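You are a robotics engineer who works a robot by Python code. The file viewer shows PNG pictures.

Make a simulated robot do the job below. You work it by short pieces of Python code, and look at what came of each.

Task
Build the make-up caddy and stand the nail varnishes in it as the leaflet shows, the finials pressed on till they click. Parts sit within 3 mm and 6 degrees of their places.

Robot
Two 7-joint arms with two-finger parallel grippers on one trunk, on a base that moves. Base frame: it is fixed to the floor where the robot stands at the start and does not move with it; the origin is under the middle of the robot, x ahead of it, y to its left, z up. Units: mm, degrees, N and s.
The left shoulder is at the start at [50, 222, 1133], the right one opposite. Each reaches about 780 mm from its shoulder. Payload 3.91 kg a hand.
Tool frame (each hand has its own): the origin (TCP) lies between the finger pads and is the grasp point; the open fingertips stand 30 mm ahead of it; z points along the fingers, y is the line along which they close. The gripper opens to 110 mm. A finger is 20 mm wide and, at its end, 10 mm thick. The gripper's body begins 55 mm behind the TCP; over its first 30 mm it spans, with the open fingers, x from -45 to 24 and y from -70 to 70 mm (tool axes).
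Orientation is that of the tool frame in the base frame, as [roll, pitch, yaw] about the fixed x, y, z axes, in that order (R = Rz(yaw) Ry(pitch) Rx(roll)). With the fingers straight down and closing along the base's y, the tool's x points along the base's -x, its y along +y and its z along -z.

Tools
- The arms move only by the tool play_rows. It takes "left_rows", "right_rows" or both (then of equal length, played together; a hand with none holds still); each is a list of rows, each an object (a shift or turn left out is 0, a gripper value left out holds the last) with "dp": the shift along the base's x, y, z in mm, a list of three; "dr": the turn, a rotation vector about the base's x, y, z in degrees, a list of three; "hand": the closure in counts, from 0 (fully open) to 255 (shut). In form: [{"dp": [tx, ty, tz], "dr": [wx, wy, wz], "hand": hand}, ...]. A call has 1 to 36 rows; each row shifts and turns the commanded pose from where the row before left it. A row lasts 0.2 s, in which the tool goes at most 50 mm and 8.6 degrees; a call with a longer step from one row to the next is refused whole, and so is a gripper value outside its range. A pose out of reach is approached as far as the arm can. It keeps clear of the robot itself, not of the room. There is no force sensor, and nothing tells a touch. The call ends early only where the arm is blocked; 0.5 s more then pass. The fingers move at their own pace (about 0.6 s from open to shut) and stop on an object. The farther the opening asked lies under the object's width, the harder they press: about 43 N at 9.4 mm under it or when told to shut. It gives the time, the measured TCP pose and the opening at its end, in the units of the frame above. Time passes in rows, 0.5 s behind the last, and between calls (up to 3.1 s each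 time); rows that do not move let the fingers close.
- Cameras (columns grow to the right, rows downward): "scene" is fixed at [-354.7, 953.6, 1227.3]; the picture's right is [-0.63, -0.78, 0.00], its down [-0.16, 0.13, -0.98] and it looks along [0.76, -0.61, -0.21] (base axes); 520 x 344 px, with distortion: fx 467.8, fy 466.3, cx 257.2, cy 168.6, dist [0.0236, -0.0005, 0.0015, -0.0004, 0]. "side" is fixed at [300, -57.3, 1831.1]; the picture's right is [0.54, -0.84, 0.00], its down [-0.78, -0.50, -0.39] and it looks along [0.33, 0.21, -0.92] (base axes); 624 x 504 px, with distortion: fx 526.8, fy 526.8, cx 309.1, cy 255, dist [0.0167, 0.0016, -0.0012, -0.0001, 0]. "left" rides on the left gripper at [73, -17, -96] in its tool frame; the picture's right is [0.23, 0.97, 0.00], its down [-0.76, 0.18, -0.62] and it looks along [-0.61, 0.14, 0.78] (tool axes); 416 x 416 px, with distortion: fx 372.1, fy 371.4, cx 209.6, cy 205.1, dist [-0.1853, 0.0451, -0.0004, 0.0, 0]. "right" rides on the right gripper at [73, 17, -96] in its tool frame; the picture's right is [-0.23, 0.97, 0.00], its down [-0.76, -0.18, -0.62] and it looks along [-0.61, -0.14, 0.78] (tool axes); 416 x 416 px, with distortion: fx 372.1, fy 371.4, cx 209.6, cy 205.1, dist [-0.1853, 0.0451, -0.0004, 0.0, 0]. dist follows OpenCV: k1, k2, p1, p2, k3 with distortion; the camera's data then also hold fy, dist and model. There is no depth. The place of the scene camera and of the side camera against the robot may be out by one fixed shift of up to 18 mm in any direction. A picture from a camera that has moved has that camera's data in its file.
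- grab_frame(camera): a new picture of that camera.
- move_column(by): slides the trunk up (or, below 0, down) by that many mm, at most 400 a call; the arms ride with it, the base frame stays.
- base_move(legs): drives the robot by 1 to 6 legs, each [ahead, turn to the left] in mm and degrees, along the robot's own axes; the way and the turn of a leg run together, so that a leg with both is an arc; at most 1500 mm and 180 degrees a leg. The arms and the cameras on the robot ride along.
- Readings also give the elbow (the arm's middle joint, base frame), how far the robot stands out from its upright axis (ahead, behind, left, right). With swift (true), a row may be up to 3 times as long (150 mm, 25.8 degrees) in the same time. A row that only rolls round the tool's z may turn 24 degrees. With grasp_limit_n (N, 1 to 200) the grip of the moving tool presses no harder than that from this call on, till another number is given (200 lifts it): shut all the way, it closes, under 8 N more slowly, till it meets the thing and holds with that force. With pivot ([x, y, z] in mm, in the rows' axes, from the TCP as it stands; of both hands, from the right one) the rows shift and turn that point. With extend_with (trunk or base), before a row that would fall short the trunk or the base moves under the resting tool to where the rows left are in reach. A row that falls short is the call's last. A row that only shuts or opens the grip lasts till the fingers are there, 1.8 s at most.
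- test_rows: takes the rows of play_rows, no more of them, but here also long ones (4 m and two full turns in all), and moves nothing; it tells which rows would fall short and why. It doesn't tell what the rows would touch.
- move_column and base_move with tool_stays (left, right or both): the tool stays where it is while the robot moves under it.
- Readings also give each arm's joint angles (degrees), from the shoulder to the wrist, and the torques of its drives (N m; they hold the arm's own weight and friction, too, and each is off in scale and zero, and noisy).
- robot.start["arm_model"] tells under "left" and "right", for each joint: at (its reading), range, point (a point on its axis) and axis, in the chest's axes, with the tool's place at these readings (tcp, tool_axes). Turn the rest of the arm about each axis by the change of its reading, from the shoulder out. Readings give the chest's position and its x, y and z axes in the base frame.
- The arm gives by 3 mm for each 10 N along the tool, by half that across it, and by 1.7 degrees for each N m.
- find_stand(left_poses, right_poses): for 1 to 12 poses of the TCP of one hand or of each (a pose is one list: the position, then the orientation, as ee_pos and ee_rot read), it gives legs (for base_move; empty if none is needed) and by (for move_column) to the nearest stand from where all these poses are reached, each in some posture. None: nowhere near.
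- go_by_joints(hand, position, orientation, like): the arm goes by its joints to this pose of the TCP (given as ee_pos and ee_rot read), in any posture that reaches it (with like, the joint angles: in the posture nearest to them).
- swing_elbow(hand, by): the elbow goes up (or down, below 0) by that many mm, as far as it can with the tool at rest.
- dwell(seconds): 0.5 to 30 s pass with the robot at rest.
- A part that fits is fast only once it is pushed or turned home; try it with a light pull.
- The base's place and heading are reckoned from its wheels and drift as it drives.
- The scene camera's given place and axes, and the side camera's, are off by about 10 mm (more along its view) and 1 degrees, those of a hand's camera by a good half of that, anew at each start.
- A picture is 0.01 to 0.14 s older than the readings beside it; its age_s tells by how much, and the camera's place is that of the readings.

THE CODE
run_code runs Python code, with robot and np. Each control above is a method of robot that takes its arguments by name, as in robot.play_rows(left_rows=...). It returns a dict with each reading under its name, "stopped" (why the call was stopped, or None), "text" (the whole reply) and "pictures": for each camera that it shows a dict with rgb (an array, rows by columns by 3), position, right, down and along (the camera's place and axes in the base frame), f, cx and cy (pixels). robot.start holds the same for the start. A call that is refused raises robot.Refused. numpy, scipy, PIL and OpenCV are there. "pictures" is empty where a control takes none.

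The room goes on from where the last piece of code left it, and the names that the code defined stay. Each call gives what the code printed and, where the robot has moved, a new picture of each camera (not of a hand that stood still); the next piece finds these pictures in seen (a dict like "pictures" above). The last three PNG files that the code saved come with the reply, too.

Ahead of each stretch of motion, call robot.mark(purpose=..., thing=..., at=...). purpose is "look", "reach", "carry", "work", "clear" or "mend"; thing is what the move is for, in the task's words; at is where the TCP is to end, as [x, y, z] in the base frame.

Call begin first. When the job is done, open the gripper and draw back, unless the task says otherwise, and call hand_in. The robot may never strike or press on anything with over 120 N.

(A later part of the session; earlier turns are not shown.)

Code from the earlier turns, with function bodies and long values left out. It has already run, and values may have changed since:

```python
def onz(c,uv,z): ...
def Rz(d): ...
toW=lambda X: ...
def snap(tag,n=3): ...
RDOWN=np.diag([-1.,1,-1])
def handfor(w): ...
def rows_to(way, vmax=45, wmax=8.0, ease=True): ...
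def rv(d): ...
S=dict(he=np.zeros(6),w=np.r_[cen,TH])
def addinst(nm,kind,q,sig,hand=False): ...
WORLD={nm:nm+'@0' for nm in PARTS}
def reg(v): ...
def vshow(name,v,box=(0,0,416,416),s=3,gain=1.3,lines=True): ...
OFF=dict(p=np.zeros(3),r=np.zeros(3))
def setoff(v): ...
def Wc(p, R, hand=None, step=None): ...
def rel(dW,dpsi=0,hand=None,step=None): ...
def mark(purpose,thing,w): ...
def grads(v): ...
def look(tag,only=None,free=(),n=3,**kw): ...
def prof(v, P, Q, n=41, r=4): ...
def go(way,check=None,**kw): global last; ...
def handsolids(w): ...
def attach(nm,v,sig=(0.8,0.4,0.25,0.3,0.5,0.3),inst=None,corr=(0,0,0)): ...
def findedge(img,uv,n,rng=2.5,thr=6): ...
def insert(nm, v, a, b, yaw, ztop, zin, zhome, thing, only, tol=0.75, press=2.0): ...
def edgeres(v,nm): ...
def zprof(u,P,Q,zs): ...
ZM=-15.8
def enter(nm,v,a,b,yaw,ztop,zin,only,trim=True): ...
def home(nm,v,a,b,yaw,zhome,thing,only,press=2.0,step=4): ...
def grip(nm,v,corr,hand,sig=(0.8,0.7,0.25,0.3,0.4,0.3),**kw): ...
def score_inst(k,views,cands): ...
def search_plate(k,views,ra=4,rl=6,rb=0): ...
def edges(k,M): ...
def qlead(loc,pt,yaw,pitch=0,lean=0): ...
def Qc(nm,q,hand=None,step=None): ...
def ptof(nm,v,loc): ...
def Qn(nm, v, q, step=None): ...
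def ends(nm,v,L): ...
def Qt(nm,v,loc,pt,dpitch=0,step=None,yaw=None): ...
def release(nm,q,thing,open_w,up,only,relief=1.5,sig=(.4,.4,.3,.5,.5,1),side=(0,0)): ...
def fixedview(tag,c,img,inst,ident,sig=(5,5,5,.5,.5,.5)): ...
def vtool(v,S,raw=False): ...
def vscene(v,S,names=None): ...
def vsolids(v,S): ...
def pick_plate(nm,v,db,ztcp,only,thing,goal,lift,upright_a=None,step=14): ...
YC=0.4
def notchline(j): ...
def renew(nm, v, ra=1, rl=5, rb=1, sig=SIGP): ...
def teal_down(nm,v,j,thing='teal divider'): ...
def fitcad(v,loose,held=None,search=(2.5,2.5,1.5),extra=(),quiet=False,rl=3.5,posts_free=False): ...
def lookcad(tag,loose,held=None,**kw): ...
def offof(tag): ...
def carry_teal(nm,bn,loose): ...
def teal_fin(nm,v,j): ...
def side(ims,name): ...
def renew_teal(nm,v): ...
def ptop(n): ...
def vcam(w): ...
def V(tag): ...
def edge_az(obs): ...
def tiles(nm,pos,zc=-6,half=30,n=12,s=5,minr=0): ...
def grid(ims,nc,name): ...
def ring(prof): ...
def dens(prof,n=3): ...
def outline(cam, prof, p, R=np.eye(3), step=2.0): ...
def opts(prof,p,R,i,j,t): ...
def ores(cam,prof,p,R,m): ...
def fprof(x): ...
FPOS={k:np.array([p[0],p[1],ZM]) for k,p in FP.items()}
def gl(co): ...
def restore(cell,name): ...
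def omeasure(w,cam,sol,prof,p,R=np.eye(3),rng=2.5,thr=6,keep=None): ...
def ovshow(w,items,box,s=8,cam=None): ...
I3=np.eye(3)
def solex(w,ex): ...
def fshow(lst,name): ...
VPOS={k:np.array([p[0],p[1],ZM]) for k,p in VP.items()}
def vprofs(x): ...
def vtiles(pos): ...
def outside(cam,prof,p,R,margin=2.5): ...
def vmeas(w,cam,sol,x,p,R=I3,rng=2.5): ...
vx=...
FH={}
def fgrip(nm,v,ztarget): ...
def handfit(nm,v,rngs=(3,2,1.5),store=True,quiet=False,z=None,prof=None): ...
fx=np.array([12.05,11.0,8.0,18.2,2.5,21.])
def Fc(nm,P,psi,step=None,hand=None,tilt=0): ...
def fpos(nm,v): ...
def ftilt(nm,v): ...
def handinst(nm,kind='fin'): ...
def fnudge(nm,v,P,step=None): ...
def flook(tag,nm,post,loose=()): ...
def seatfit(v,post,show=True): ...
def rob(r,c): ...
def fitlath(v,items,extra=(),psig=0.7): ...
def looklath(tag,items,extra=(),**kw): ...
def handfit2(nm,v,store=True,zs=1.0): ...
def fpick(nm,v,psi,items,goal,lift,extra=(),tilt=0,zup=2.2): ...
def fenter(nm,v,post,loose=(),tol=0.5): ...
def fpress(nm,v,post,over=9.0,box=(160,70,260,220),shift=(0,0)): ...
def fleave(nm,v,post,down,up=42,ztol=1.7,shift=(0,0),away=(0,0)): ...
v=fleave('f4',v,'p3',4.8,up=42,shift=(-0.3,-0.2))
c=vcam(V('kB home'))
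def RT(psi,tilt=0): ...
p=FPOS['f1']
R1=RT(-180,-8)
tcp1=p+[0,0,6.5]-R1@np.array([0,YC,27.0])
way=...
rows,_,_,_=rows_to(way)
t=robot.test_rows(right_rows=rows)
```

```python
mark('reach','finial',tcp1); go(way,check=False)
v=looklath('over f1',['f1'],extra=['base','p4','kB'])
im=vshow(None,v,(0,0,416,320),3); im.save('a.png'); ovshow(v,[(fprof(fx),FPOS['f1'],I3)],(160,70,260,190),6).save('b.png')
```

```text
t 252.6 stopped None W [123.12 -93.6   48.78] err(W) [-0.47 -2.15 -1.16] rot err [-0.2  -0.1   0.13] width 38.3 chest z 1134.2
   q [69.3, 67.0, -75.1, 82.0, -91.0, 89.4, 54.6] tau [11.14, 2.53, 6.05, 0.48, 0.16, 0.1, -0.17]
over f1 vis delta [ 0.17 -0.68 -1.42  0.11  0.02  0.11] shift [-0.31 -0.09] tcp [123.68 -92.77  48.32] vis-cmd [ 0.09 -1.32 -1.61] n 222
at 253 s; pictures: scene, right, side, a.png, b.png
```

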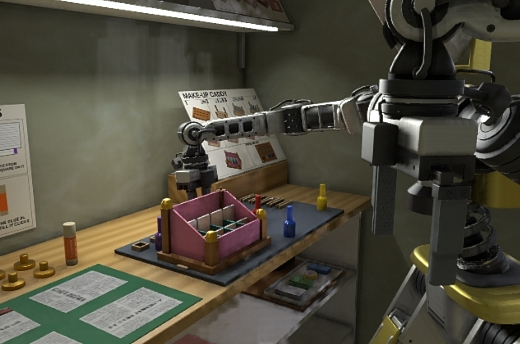

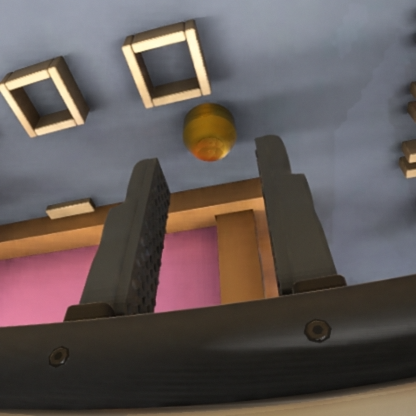

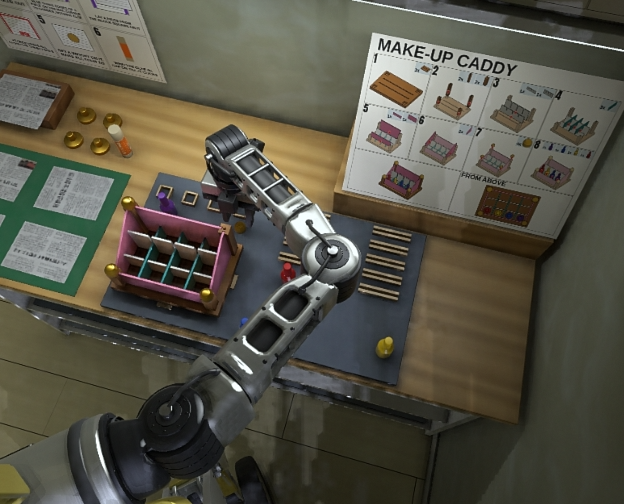

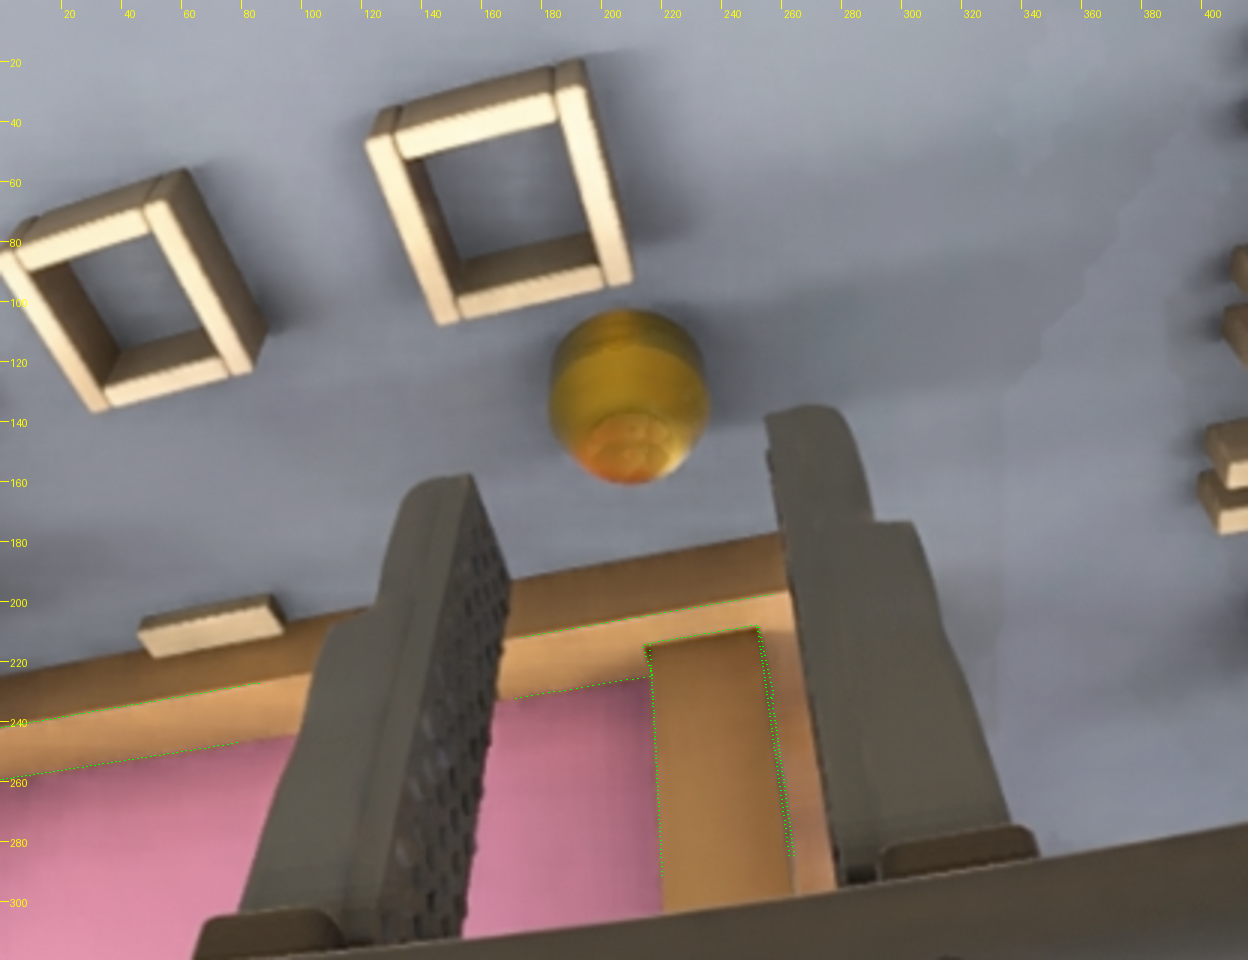

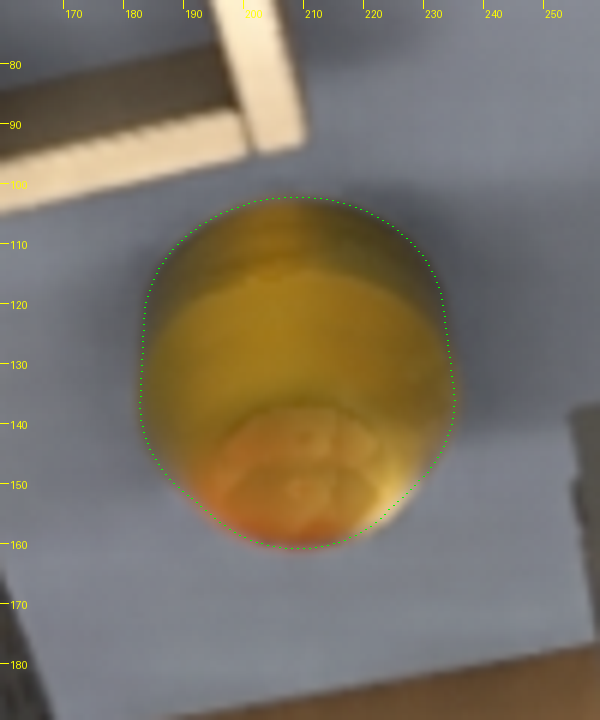

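```python
setoff(v); OFF['r']=np.zeros(3); p=FPOS['f1']; tcp1=p+[0,0,6.5]-R1@np.array([0,YC,27.0])
go([Wc(tcp1,R1,step=10.5)])
v=looklath('at f1',['f1'],extra=['base','p4','kB'],psig=0.4); tp,tR=vtool(v,S)
fgrip('f1',v,tcp1[2] if abs(tp[2]-tcp1[2])>1.0 else tp[2]); handinst('f1')
mark('carry','finial',[64,-95.5,134])
go([rel([0,0,22],step=22),rel([-4,0,125],step=36)])
v=snap('f1 lifted'); reg(v); fitcad(v,['p4'],None); print(fpos('f1',v),ptop('p4'))
handfit2('f1',v,zs=0.45,store=False).save('a.png'); vshow('b.png',v,(0,0,416,320),3)
```

```text
t 253.7 stopped None W [120.65 -94.03  17.18] err(W) [-0.74 -2.81 -1.87] rot err [-0.2  -0.1   0.13] width 38.3 chest z 1134.2
   q [65.8, 66.1, -76.1, 80.9, -91.9, 85.0, 54.1] tau [10.98, 2.89, 6.41, 0.78, 0.24, 0.05, -0.07]
at f1 vis delta [-0.46 -1.14 -0.67  0.06  0.03  0.05] shift [-0.16  0.06] tcp [121.29 -93.11  16.68] vis-cmd [-0.1  -1.89 -2.38] n 209
t 254.2 stopped None W [119.89 -94.4   18.08] err(W) [-1.5  -3.19 -0.97] rot err [-0.2  -0.1   0.13] width 23.5 chest z 1134.2
   q [65.9, 66.2, -76.1, 80.9, -91.9, 85.1, 54.1] tau [9.98, 2.74, 6.69, 0.46, 0.21, -0.03, -0.13]
seen in hand [ 0.75 -0.28 32.68]
t 255.5 stopped None W [116.79 -93.24 144.28] err(W) [-0.59 -2.03  0.23] rot err [-0.2  -0.1   0.13] width 23.5 chest z 1134.2
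   q [78.0, 68.5, -69.5, 85.6, -88.6, 103.3, 57.9] tau [10.21, 1.31, 6.49, 0.44, 0.29, 0.17, -0.17]
f1 lifted vis delta [-0.85 -0.17 -0.99  0.03  0.14  0.09] | tcp [117.13 -92.97 142.25] | vis-cmd [-0.25 -1.76 -1.8 ]
    {'base@0': (97, 0.08), 'p1@s19': (21, 0.68), 'p2@s16': (3, 0.94), 'p4@s2': (14, 0.27), 'kF@s2': (32, 0.17), 'wF@s15': (32, 0.11), 'wB@s16': (58, 0.9), 'kB@s3': (138, 0.46), 't1@s3': (25, 0.67), 't3@s1': (11, 0.21)}
    {'p4': [60.17, -95.52, -9.95, -0.23, 0.27, -90.29]}
[113.33 -93.51 109.79] [ 60.61 -96.05 100.79]
f1 lifted in hand [ 1.5   0.4  31.89] bias -0.3 n 59 sd [0.16 0.23 0.08]
at 255 s; pictures: scene, right, side, a.png, b.png
```

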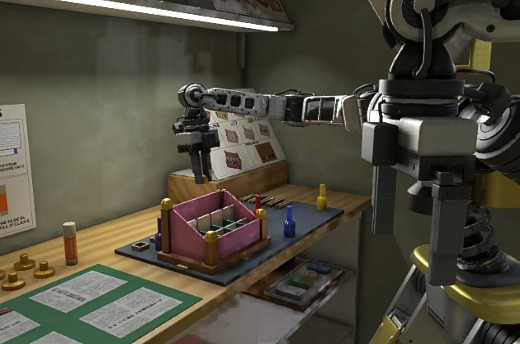

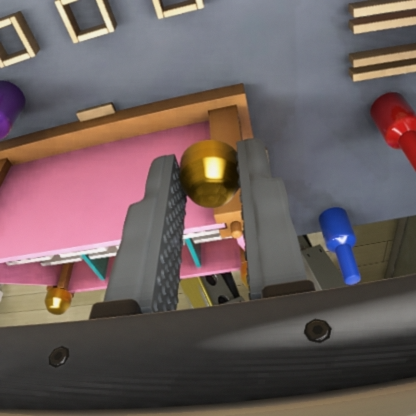

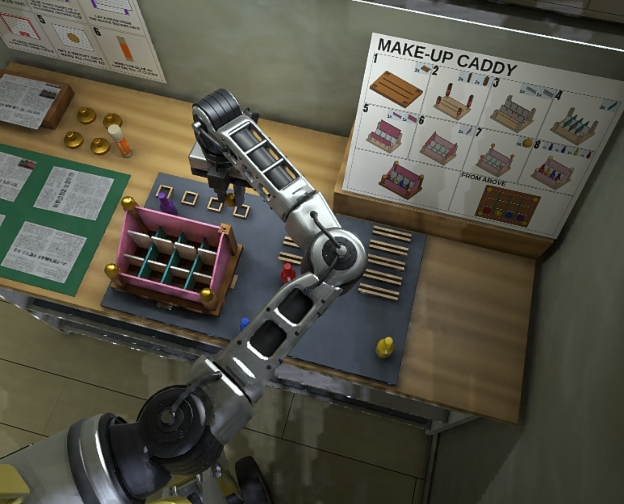

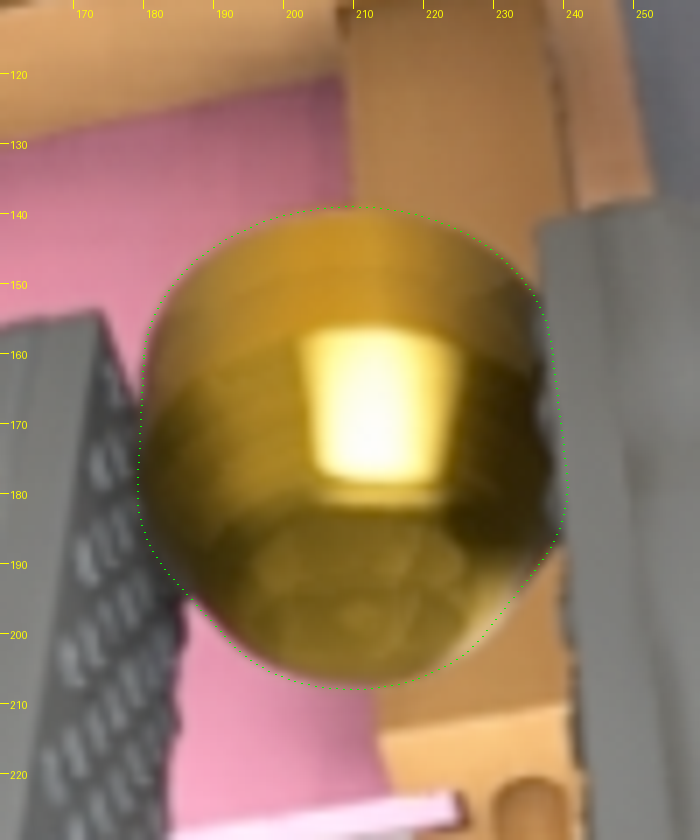

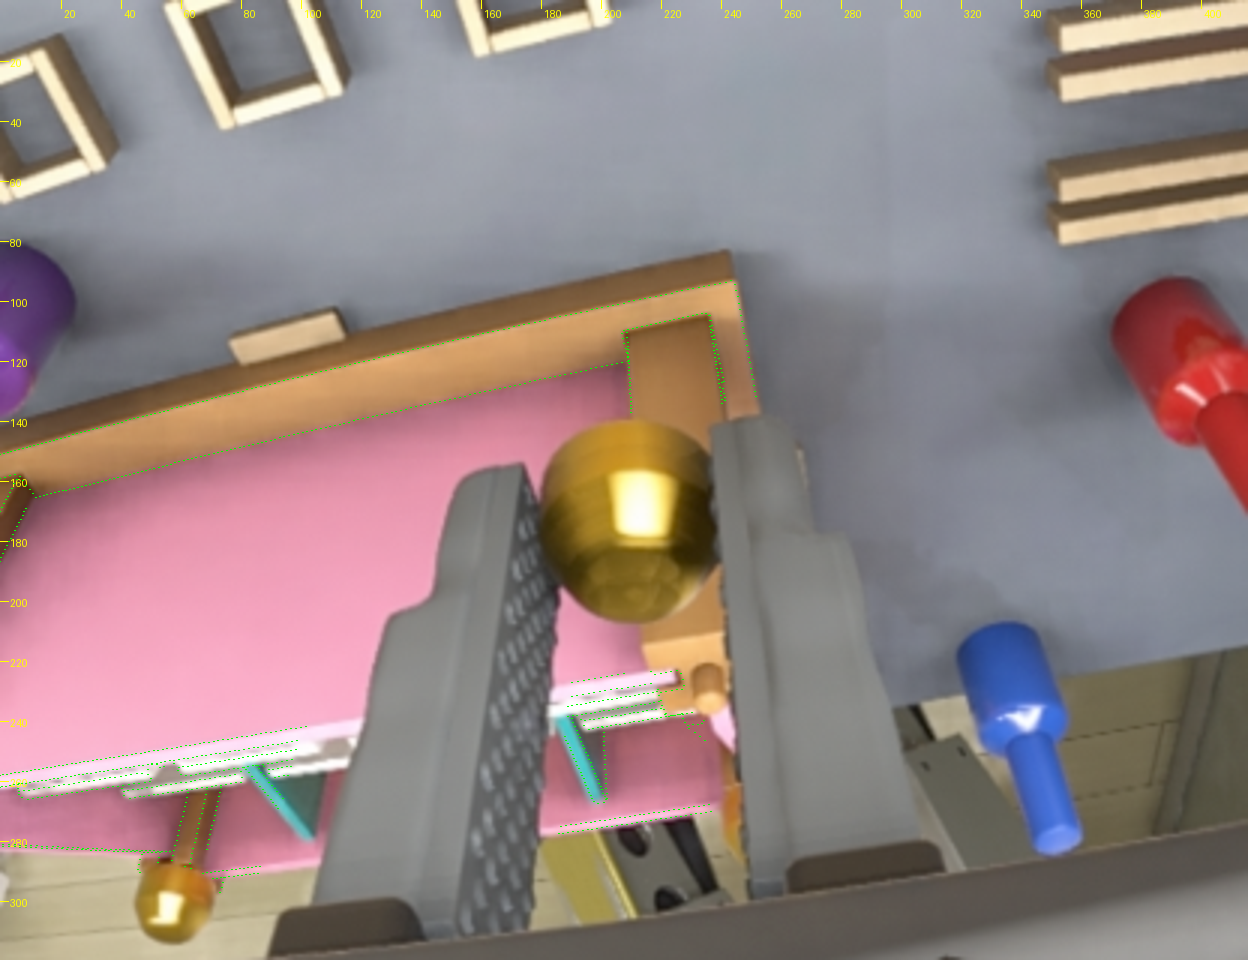

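```python
FH['f1']['p']=np.array([1.2,0.4,32.3]); FH['f1']['p0']=FH['f1']['p'].copy(); handinst('f1')
go([fnudge('f1',v,[85,-95,117],step=30),fnudge('f1',v,[65,-96,116],step=20),fnudge('f1',v,[60.3,-96,113.5],step=8)])
v=flook('f1 hover','f1','p4',['kB']); handfit2('f1',v,store=False,zs=0.5)
side([vshow(None,v,(150,40,270,220),5),vshow(None,v,(150,40,270,220),5,lines=False,gain=1.6)],'a.png'); vshow('b.png',v,(0,0,416,320),3)
```

```text
t 256.6 stopped None W [ 64.16 -94.88 145.78] err(W) [ 0.3  -1.17 -1.67] rot err [-0.2  -0.1   0.13] width 23.5 chest z 1134.2
   q [76.0, 74.3, -68.5, 100.4, -85.1, 101.9, 67.1] tau [9.29, 1.32, 6.17, 0.43, 0.3, -0.02, -0.13]
f1 hover vis-cmd [ 1.14 -1.65 -1.83] finial [ 61.86 -95.86 113.45] post [ 60.65 -95.75 100.79] diff [ 1.2  -0.12 12.66] tilt [-0.16  0.1 ] {'base@0': (109, 0.14), 'p4@s3': (79, 0.18)}
f1 hover in hand [ 1.65  0.4  31.71] bias -0.35 n 55 sd [0.16 0.24 0.08]
at 257 s; pictures: scene, right, side, a.png, b.png
```

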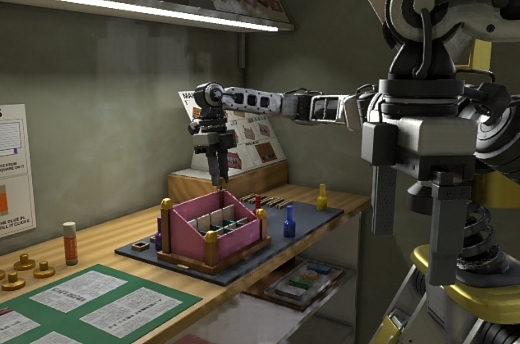

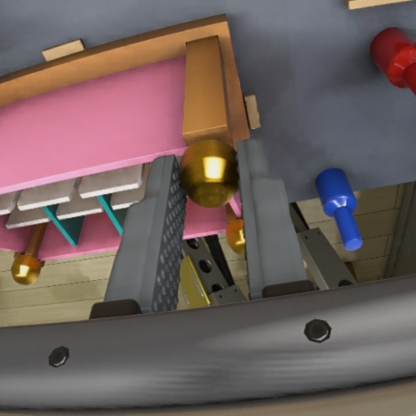

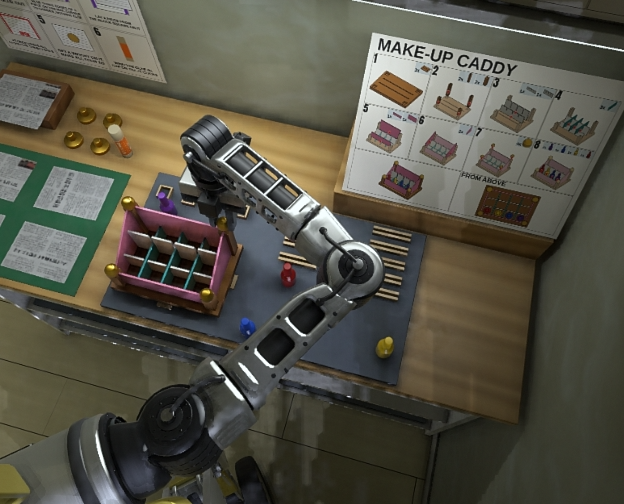

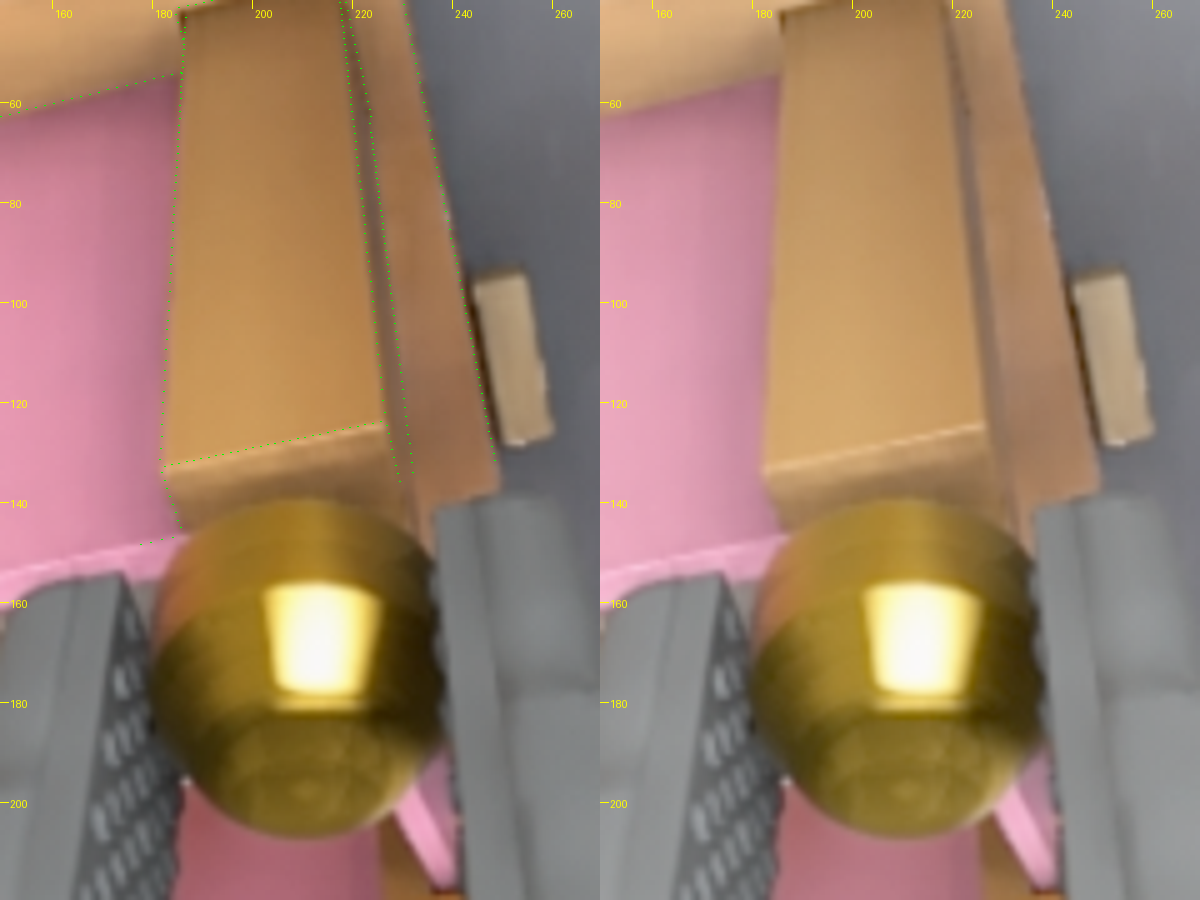

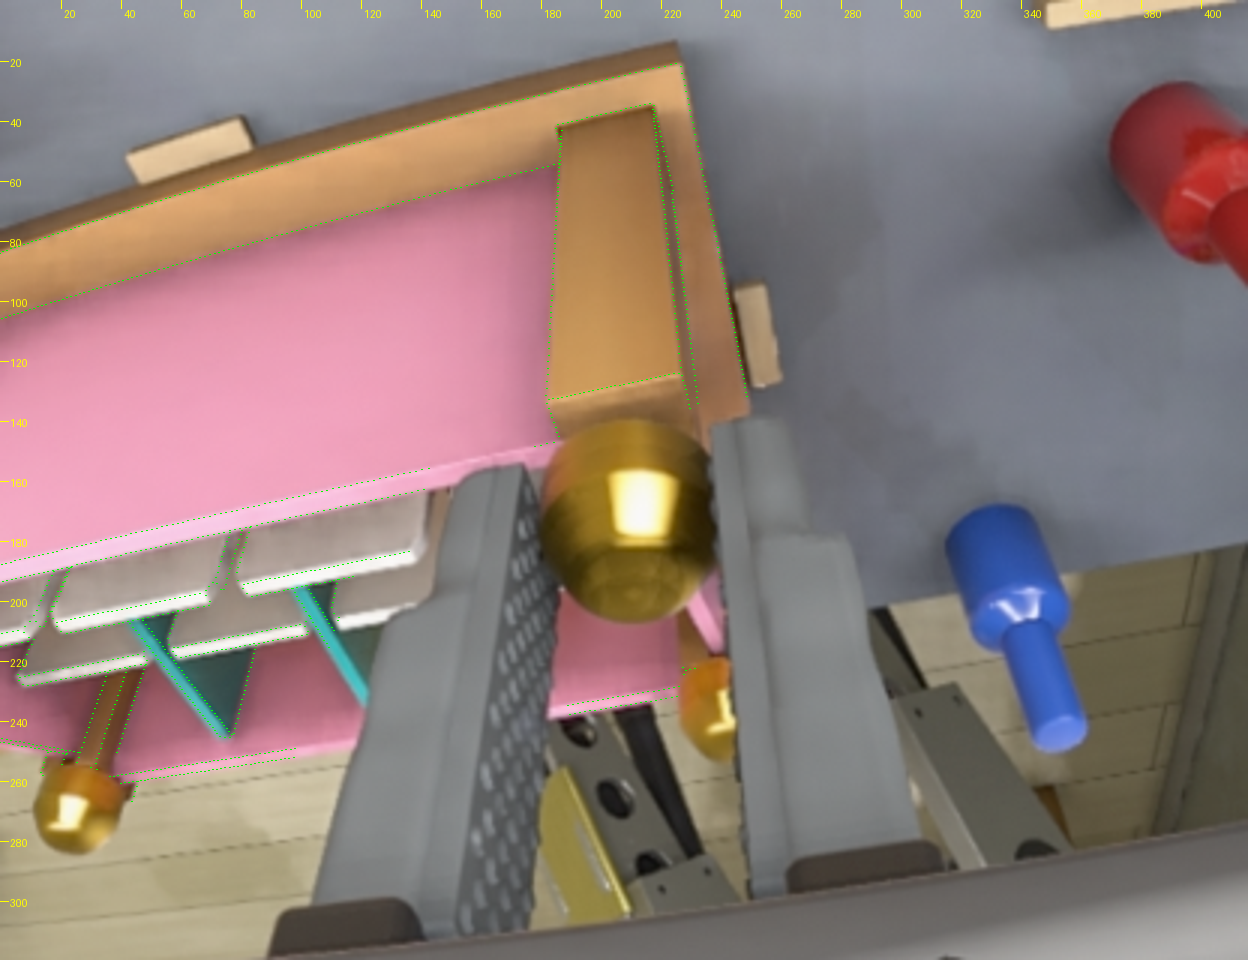

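```python
FH['f1']['p']=np.array([1.35,0.4,32.15])
v,ok=fenter('f1',v,'p4'); handfit2('f1',v,store=False,zs=0.4)
side([vshow(None,v,(160,90,260,220),6),vshow(None,v,(160,90,260,220),6,lines=False,gain=1.6)],'a.png')
```

```text
t 257.1 stopped None W [ 61.92 -94.96 143.98] err(W) [-0.57 -1.36 -1.28] rot err [-0.2  -0.1   0.13] width 23.5 chest z 1134.2
   q [75.8, 74.5, -68.6, 100.8, -85.1, 101.5, 67.3] tau [9.17, 0.61, 6.37, 0.13, 0.18, 0.01, -0.08]
f1 aim vis-cmd [ 0.82 -1.56 -1.54] finial [ 60.31 -95.67 111.68] post [ 60.62 -95.68 100.78] diff [-0.31  0.   10.9 ] tilt [-0.12  0.14] {'base@0': (109, 0.11), 'p4@s4': (85, 0.14)}
t 258.2 stopped None W [ 61.13 -95.11 136.38] err(W) [-1.55 -1.52 -1.98] rot err [-0.2  -0.1   0.13] width 23.5 chest z 1134.2
   q [74.8, 74.7, -69.0, 101.1, -85.5, 100.3, 67.3] tau [8.74, 1.83, 6.27, 0.34, 0.22, -0.04, -0.1]
f1 in vis-cmd [-0.15 -1.61 -3.03] finial [ 59.45 -95.7  103.3 ] post [ 59.6  -95.73 100.78] diff [-0.15  0.03  2.52] tilt [0.03 0.1 ] {'base@0': (109, 0.1), 'p4@s5': (78, 0.15)}
IN
f1 in in hand [ 1.68  0.4  31.77] bias -0.37 n 57 sd [0.16 0.22 0.08]
at 258 s; pictures: scene, right, side, a.png
```

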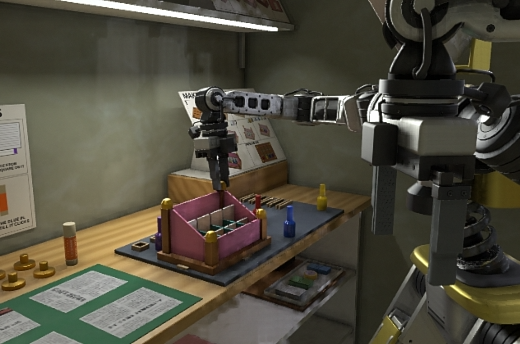

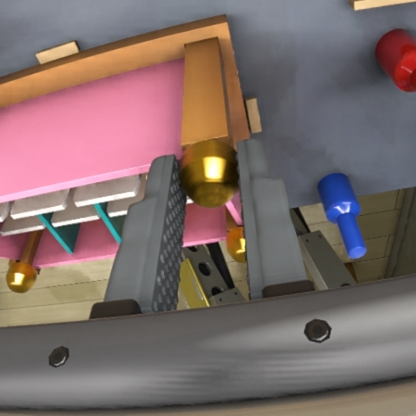

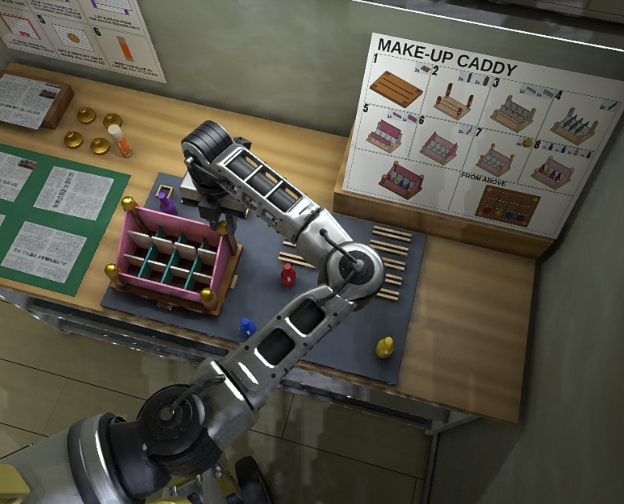

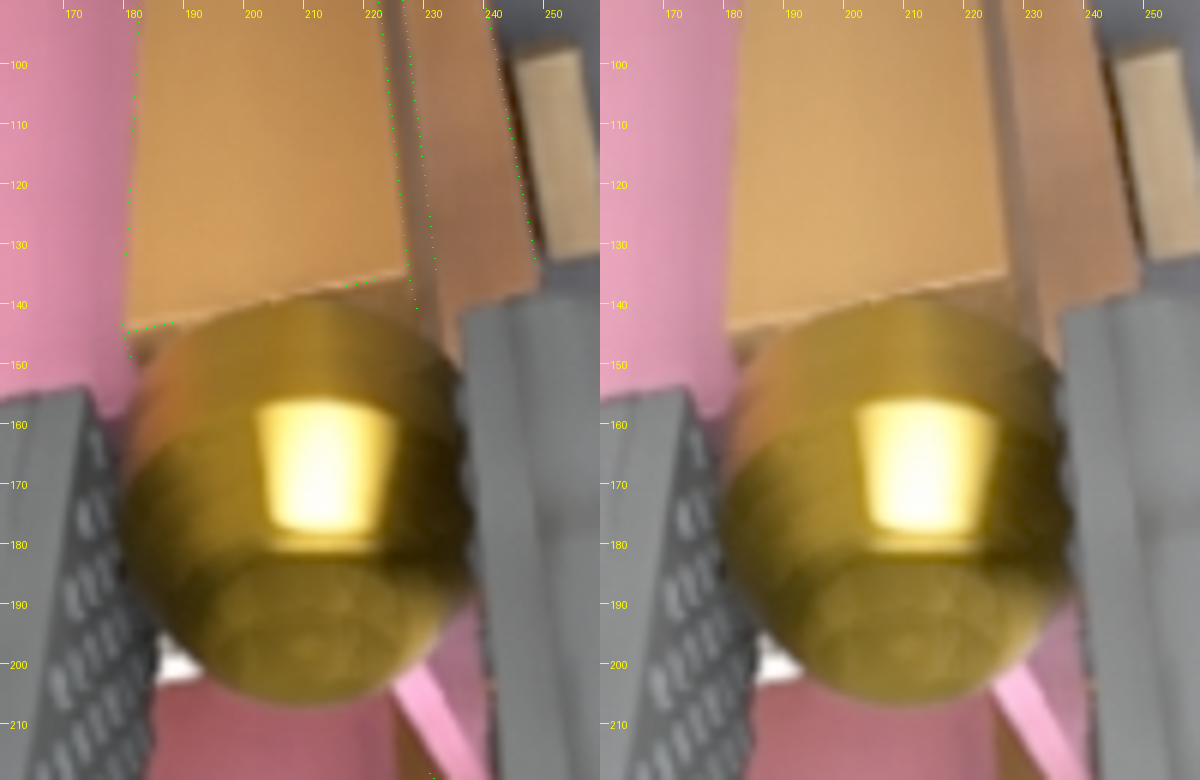

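```python
def fpress(nm,v,post,over=9.0,box=(160,70,260,220),shift=(0,0),tol=1.5):
    T=ptop(post); F=fpos(nm,v); mark('work','finial',vtool(v,S)[0]-[0,0,F[2]-T[2]])
    z0=(vtool(v,S)[0]-toW(v['cmd'][0]))[2]; tau0=v['tau'].copy()
    go([rel([shift[0],shift[1],-(F[2]-T[2]+over)],step=2.1)])
    a=flook(nm+' press',nm,post); give=(vtool(a,S)[0]-toW(a['cmd'][0]))[2]-z0; print('give',give,'dtau',(a['tau']-tau0).round(1)); handfit2(nm,a,store=False,zs=0.4)
    if (fpos(nm,a)-ptop(post))[2]>tol: print('NOT SEATED'); vshow('a.png',a,box,6,lines=False,gain=2); return a,False
    go([rel([0,0,give-0.5],step=4.5),rel([0,0,give+2.6],step=1.6)])
    b=snap(nm+' pull'); reg(b); b['skip']=(post,); fitcad(b,[],None,quiet=True); print('pulled to',fpos(nm,b)-ptop(post)); handfit2(nm,b,store=False,zs=0.4)
    side([vshow(None,a,box,6,lines=False,gain=1.6),vshow(None,b,box,6,lines=True,gain=1.6)],'a.png'); return b,True
v,ok=fpress('f1',v,'p4',over=9.5,shift=(0.5,0.1))
```

```text
t 259.6 stopped None W [ 63.05 -95.34 133.98] err(W) [-0.13 -1.85  7.63] rot err [ 0.1  -0.4   0.09] width 23.5 chest z 1133.4
   q [74.3, 74.7, -68.9, 100.6, -85.7, 99.6, 66.6] tau [3.24, 0.93, 1.12, -0.43, -0.38, -0.45, -0.1]
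f1 press vis-cmd [ 0.43 -1.78  7.21] finial [ 60.65 -95.63 101.51] post [ 59.17 -95.56 100.78] diff [ 1.48 -0.07  0.73] tilt [-0.21 -0.17] {'base@0': (108, 0.13), 'p4@s6': (71, 0.09)}
give 10.24520672234867 dtau [-5.5 -0.9 -5.1 -0.8 -0.6 -0.4  0. ]
f1 press in hand [ 1.57  0.4  31.86] bias -0.34 n 59 sd [0.15 0.22 0.08]
t 261.0 stopped None W [ 62.84 -93.79 136.68] err(W) [-0.34 -0.3  -2.51] rot err [-0.2  -0.2   0.03] width 23.5 chest z 1133.0
   q [74.6, 74.4, -68.7, 100.8, -85.6, 100.4, 67.2] tau [9.91, 1.19, 6.41, 0.27, 0.18, 0.08, -0.05]
pulled to [1.11 0.56 2.79]
f1 pull in hand [ 1.57  0.4  31.9 ] bias -0.38 n 57 sd [0.15 0.23 0.08]
at 261 s; pictures: scene, side, a.png
```

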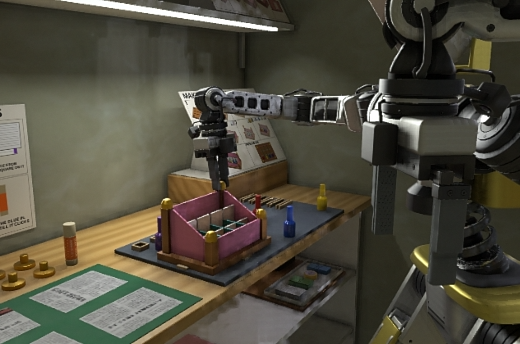

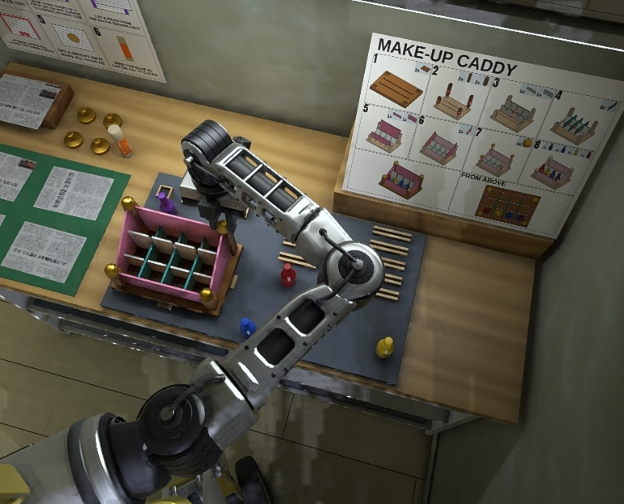

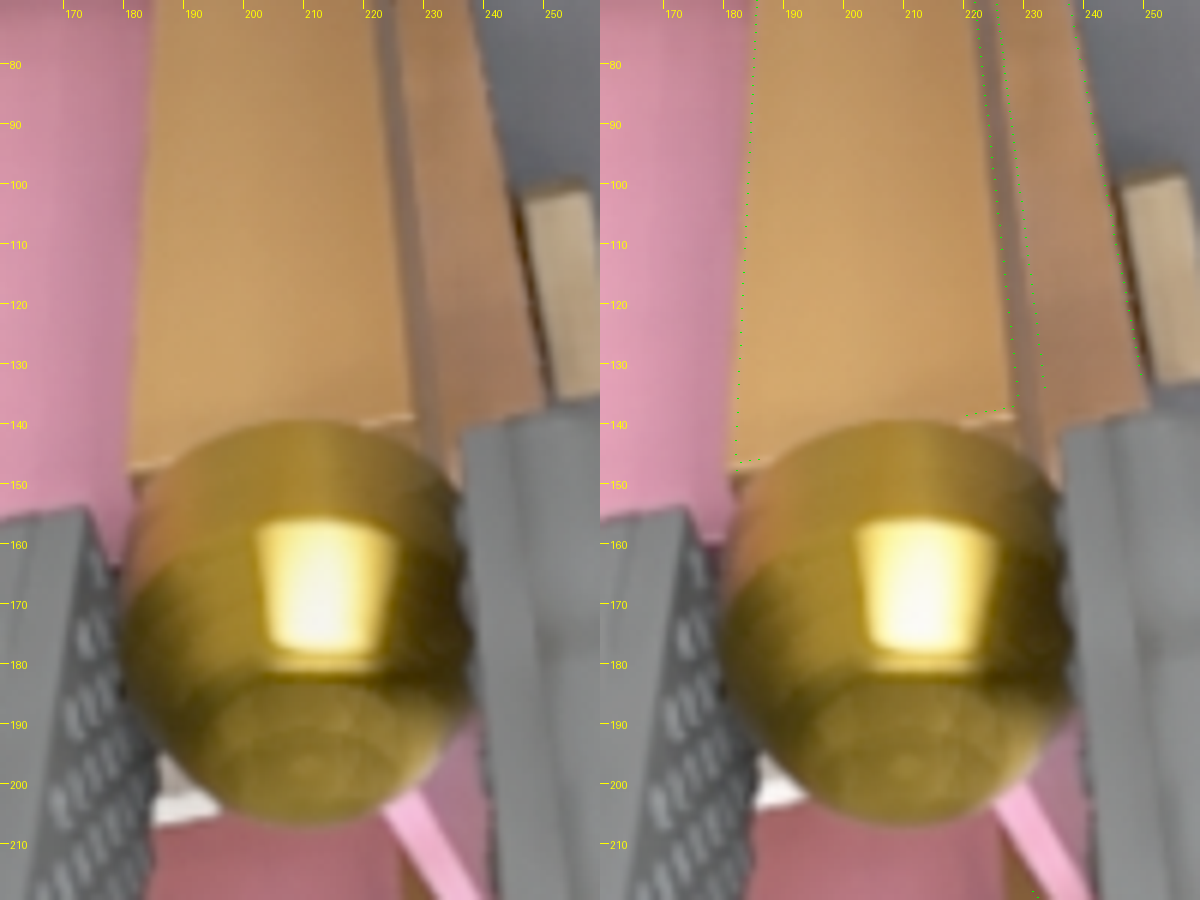

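```python
addinst('p4@x','LT',[60.15,-95.5,-9.94,0.0,0.1,-90.2],(.3,.3,.15,.8,.8,1)); WORLD['p4']='p4@x'
v=fleave('f1',v,'p4',4.8,up=38,shift=(0,-0.3))
vshow('b.png',v,(0,0,416,320),3)
```

```text
t 261.8 stopped None W [ 63.4  -95.57 134.08] err(W) [ 0.22 -1.77 -0.31] rot err [ 0.1  -0.2  -0.01] width 23.5 chest z 1133.1
   q [74.2, 74.8, -68.7, 101.1, -85.8, 99.7, 67.0] tau [7.18, 1.66, 5.02, 0.32, 0.15, 0.14, -0.08]
f1 back vis-cmd [-0.04 -1.51 -0.82] finial [ 60.21 -95.7  101.53] post [ 59.63 -95.74 100.8 ] diff [0.58 0.04 0.73] tilt [-0.26 -0.08] {'base@0': (108, 0.13), 'p4@s7': (71, 0.16)}
give 2.761855070762124
t 263.3 stopped None W [ 62.98 -96.48 170.38] err(W) [-0.2  -2.69 -2.01] rot err [ 0.1  -0.2  -0.01] width 37.8 chest z 1134.1
   q [80.1, 74.3, -68.8, 100.4, -83.3, 104.9, 67.9] tau [9.36, 0.0, 6.84, -0.13, 0.32, 0.16, -0.04]
f1 left vis delta [ 0.05 -0.54 -0.31  0.06 -0.11  0.13] | tcp [ 62.98 -95.83 170.01] | vis-cmd [-0.2  -2.03 -2.38]
    {'base@0': (121, 0.15), 'p1@s19': (23, 0.53), 'p3@x': (16, 0.7), 'p4@s8': (51, 0.13), 'kF@s2': (63, 0.15), 'wF@s15': (83, 0.16), 'wB@s16': (109, 0.78), 'kB@s4': (157, 0.12), 't1@s3': (30, 0.72), 't2@s2': (20, 0.23), 't3@s1': (46, 0.32), 's1@s1': (1, 0.01), 's2@s1': (12, 0.72)}
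    {'p4': [60.07, -95.68, -9.95, 0.31, 0.1, -89.49]}
finial on p4 offset from seat [ 0.01  0.08 -0.35] bias 0.45 n 80
at 263 s; pictures: scene, right, side, a.png, b.png
```

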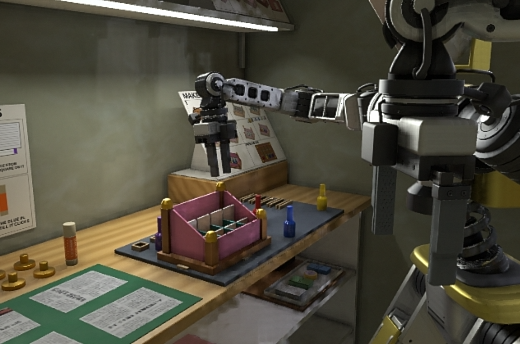

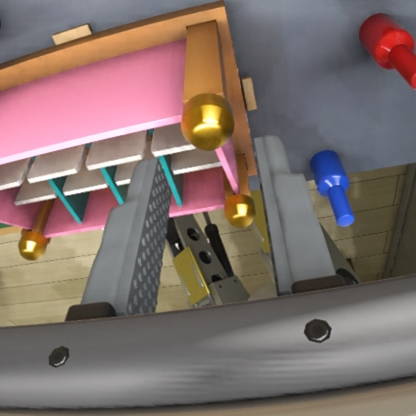

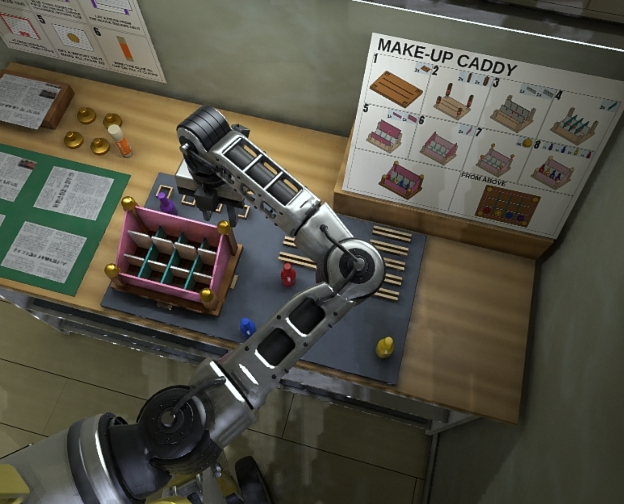

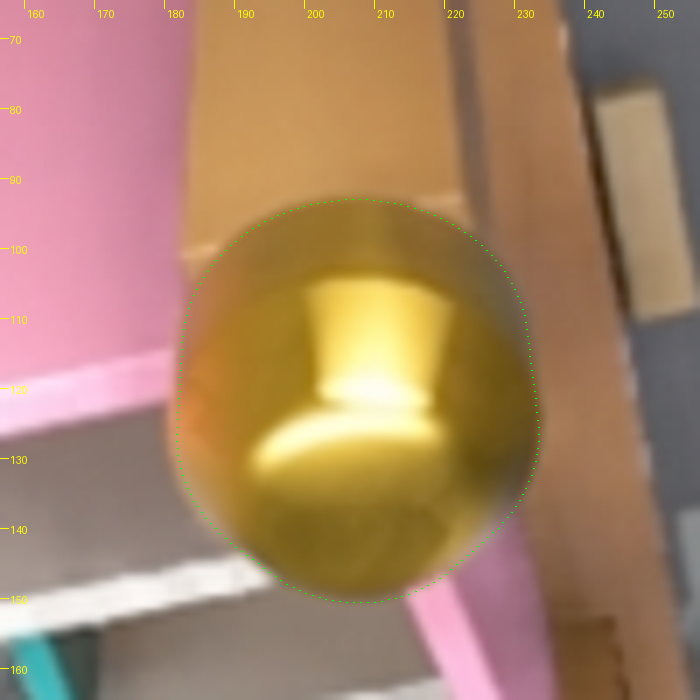

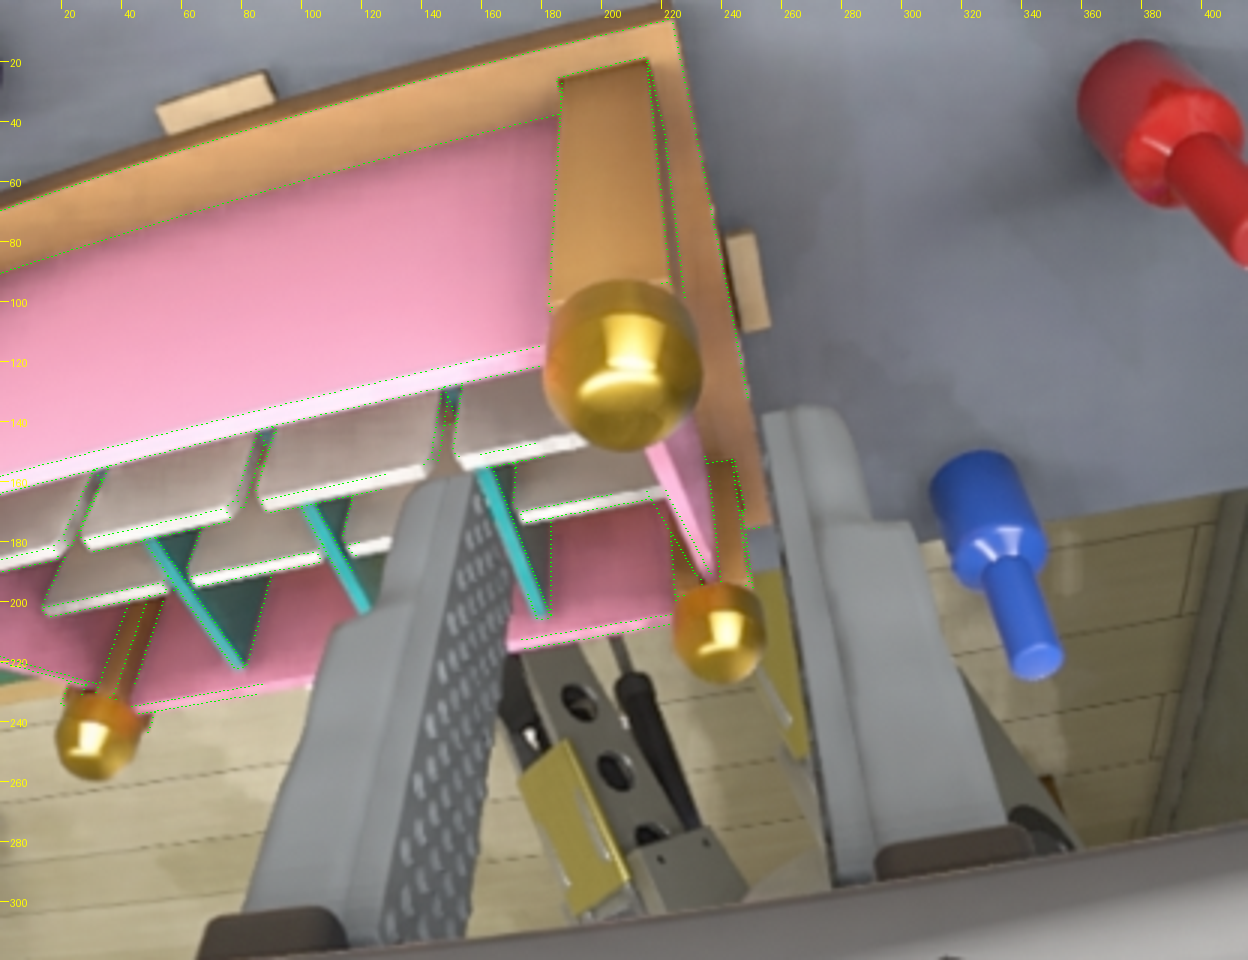

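```python
VZ=87.0
OFF['p']=np.array([-0.8,-0.8,-0.8]); OFF['r']=np.zeros(3)
p=VPOS['purple']; mark('reach','purple nail varnish',[p[0],p[1],ZM+VZ])
go([Wc([104,10,164],RT(-125,-2),hand=handfor(30),step=40),Wc([p[0],p[1]-3,130],RT(-107),step=30),Wc([p[0],p[1],100],RT(-105),step=16)])
v=looklath('over purple',['purple'],extra=['base','kB','p2','p4'])
ovshow(v,[(P,VPOS['purple'],I3) for P in vprofs(vx)],(0,0,416,320),3).save('a.png')
```

```text
t 266.0 stopped None W [116.11  60.26 100.68] err(W) [ 1.32 -3.27 -0.12] rot err [-0.22 -0.04  0.01] width 30.6 chest z 1134.1
   q [78.1, 44.4, -73.9, 74.1, -100.3, 95.1, -6.2] tau [13.69, 0.15, 6.06, 0.37, 0.08, -0.09, -0.05]
over purple vis delta [-0.69  0.29 -0.7  -0.16 -0.01  0.22] shift [-0.37  0.36] tcp [115.47  62.63  99.31] vis-cmd [ 0.68 -0.89 -1.49] n 396
at 266 s; pictures: scene, right, side, a.png
```

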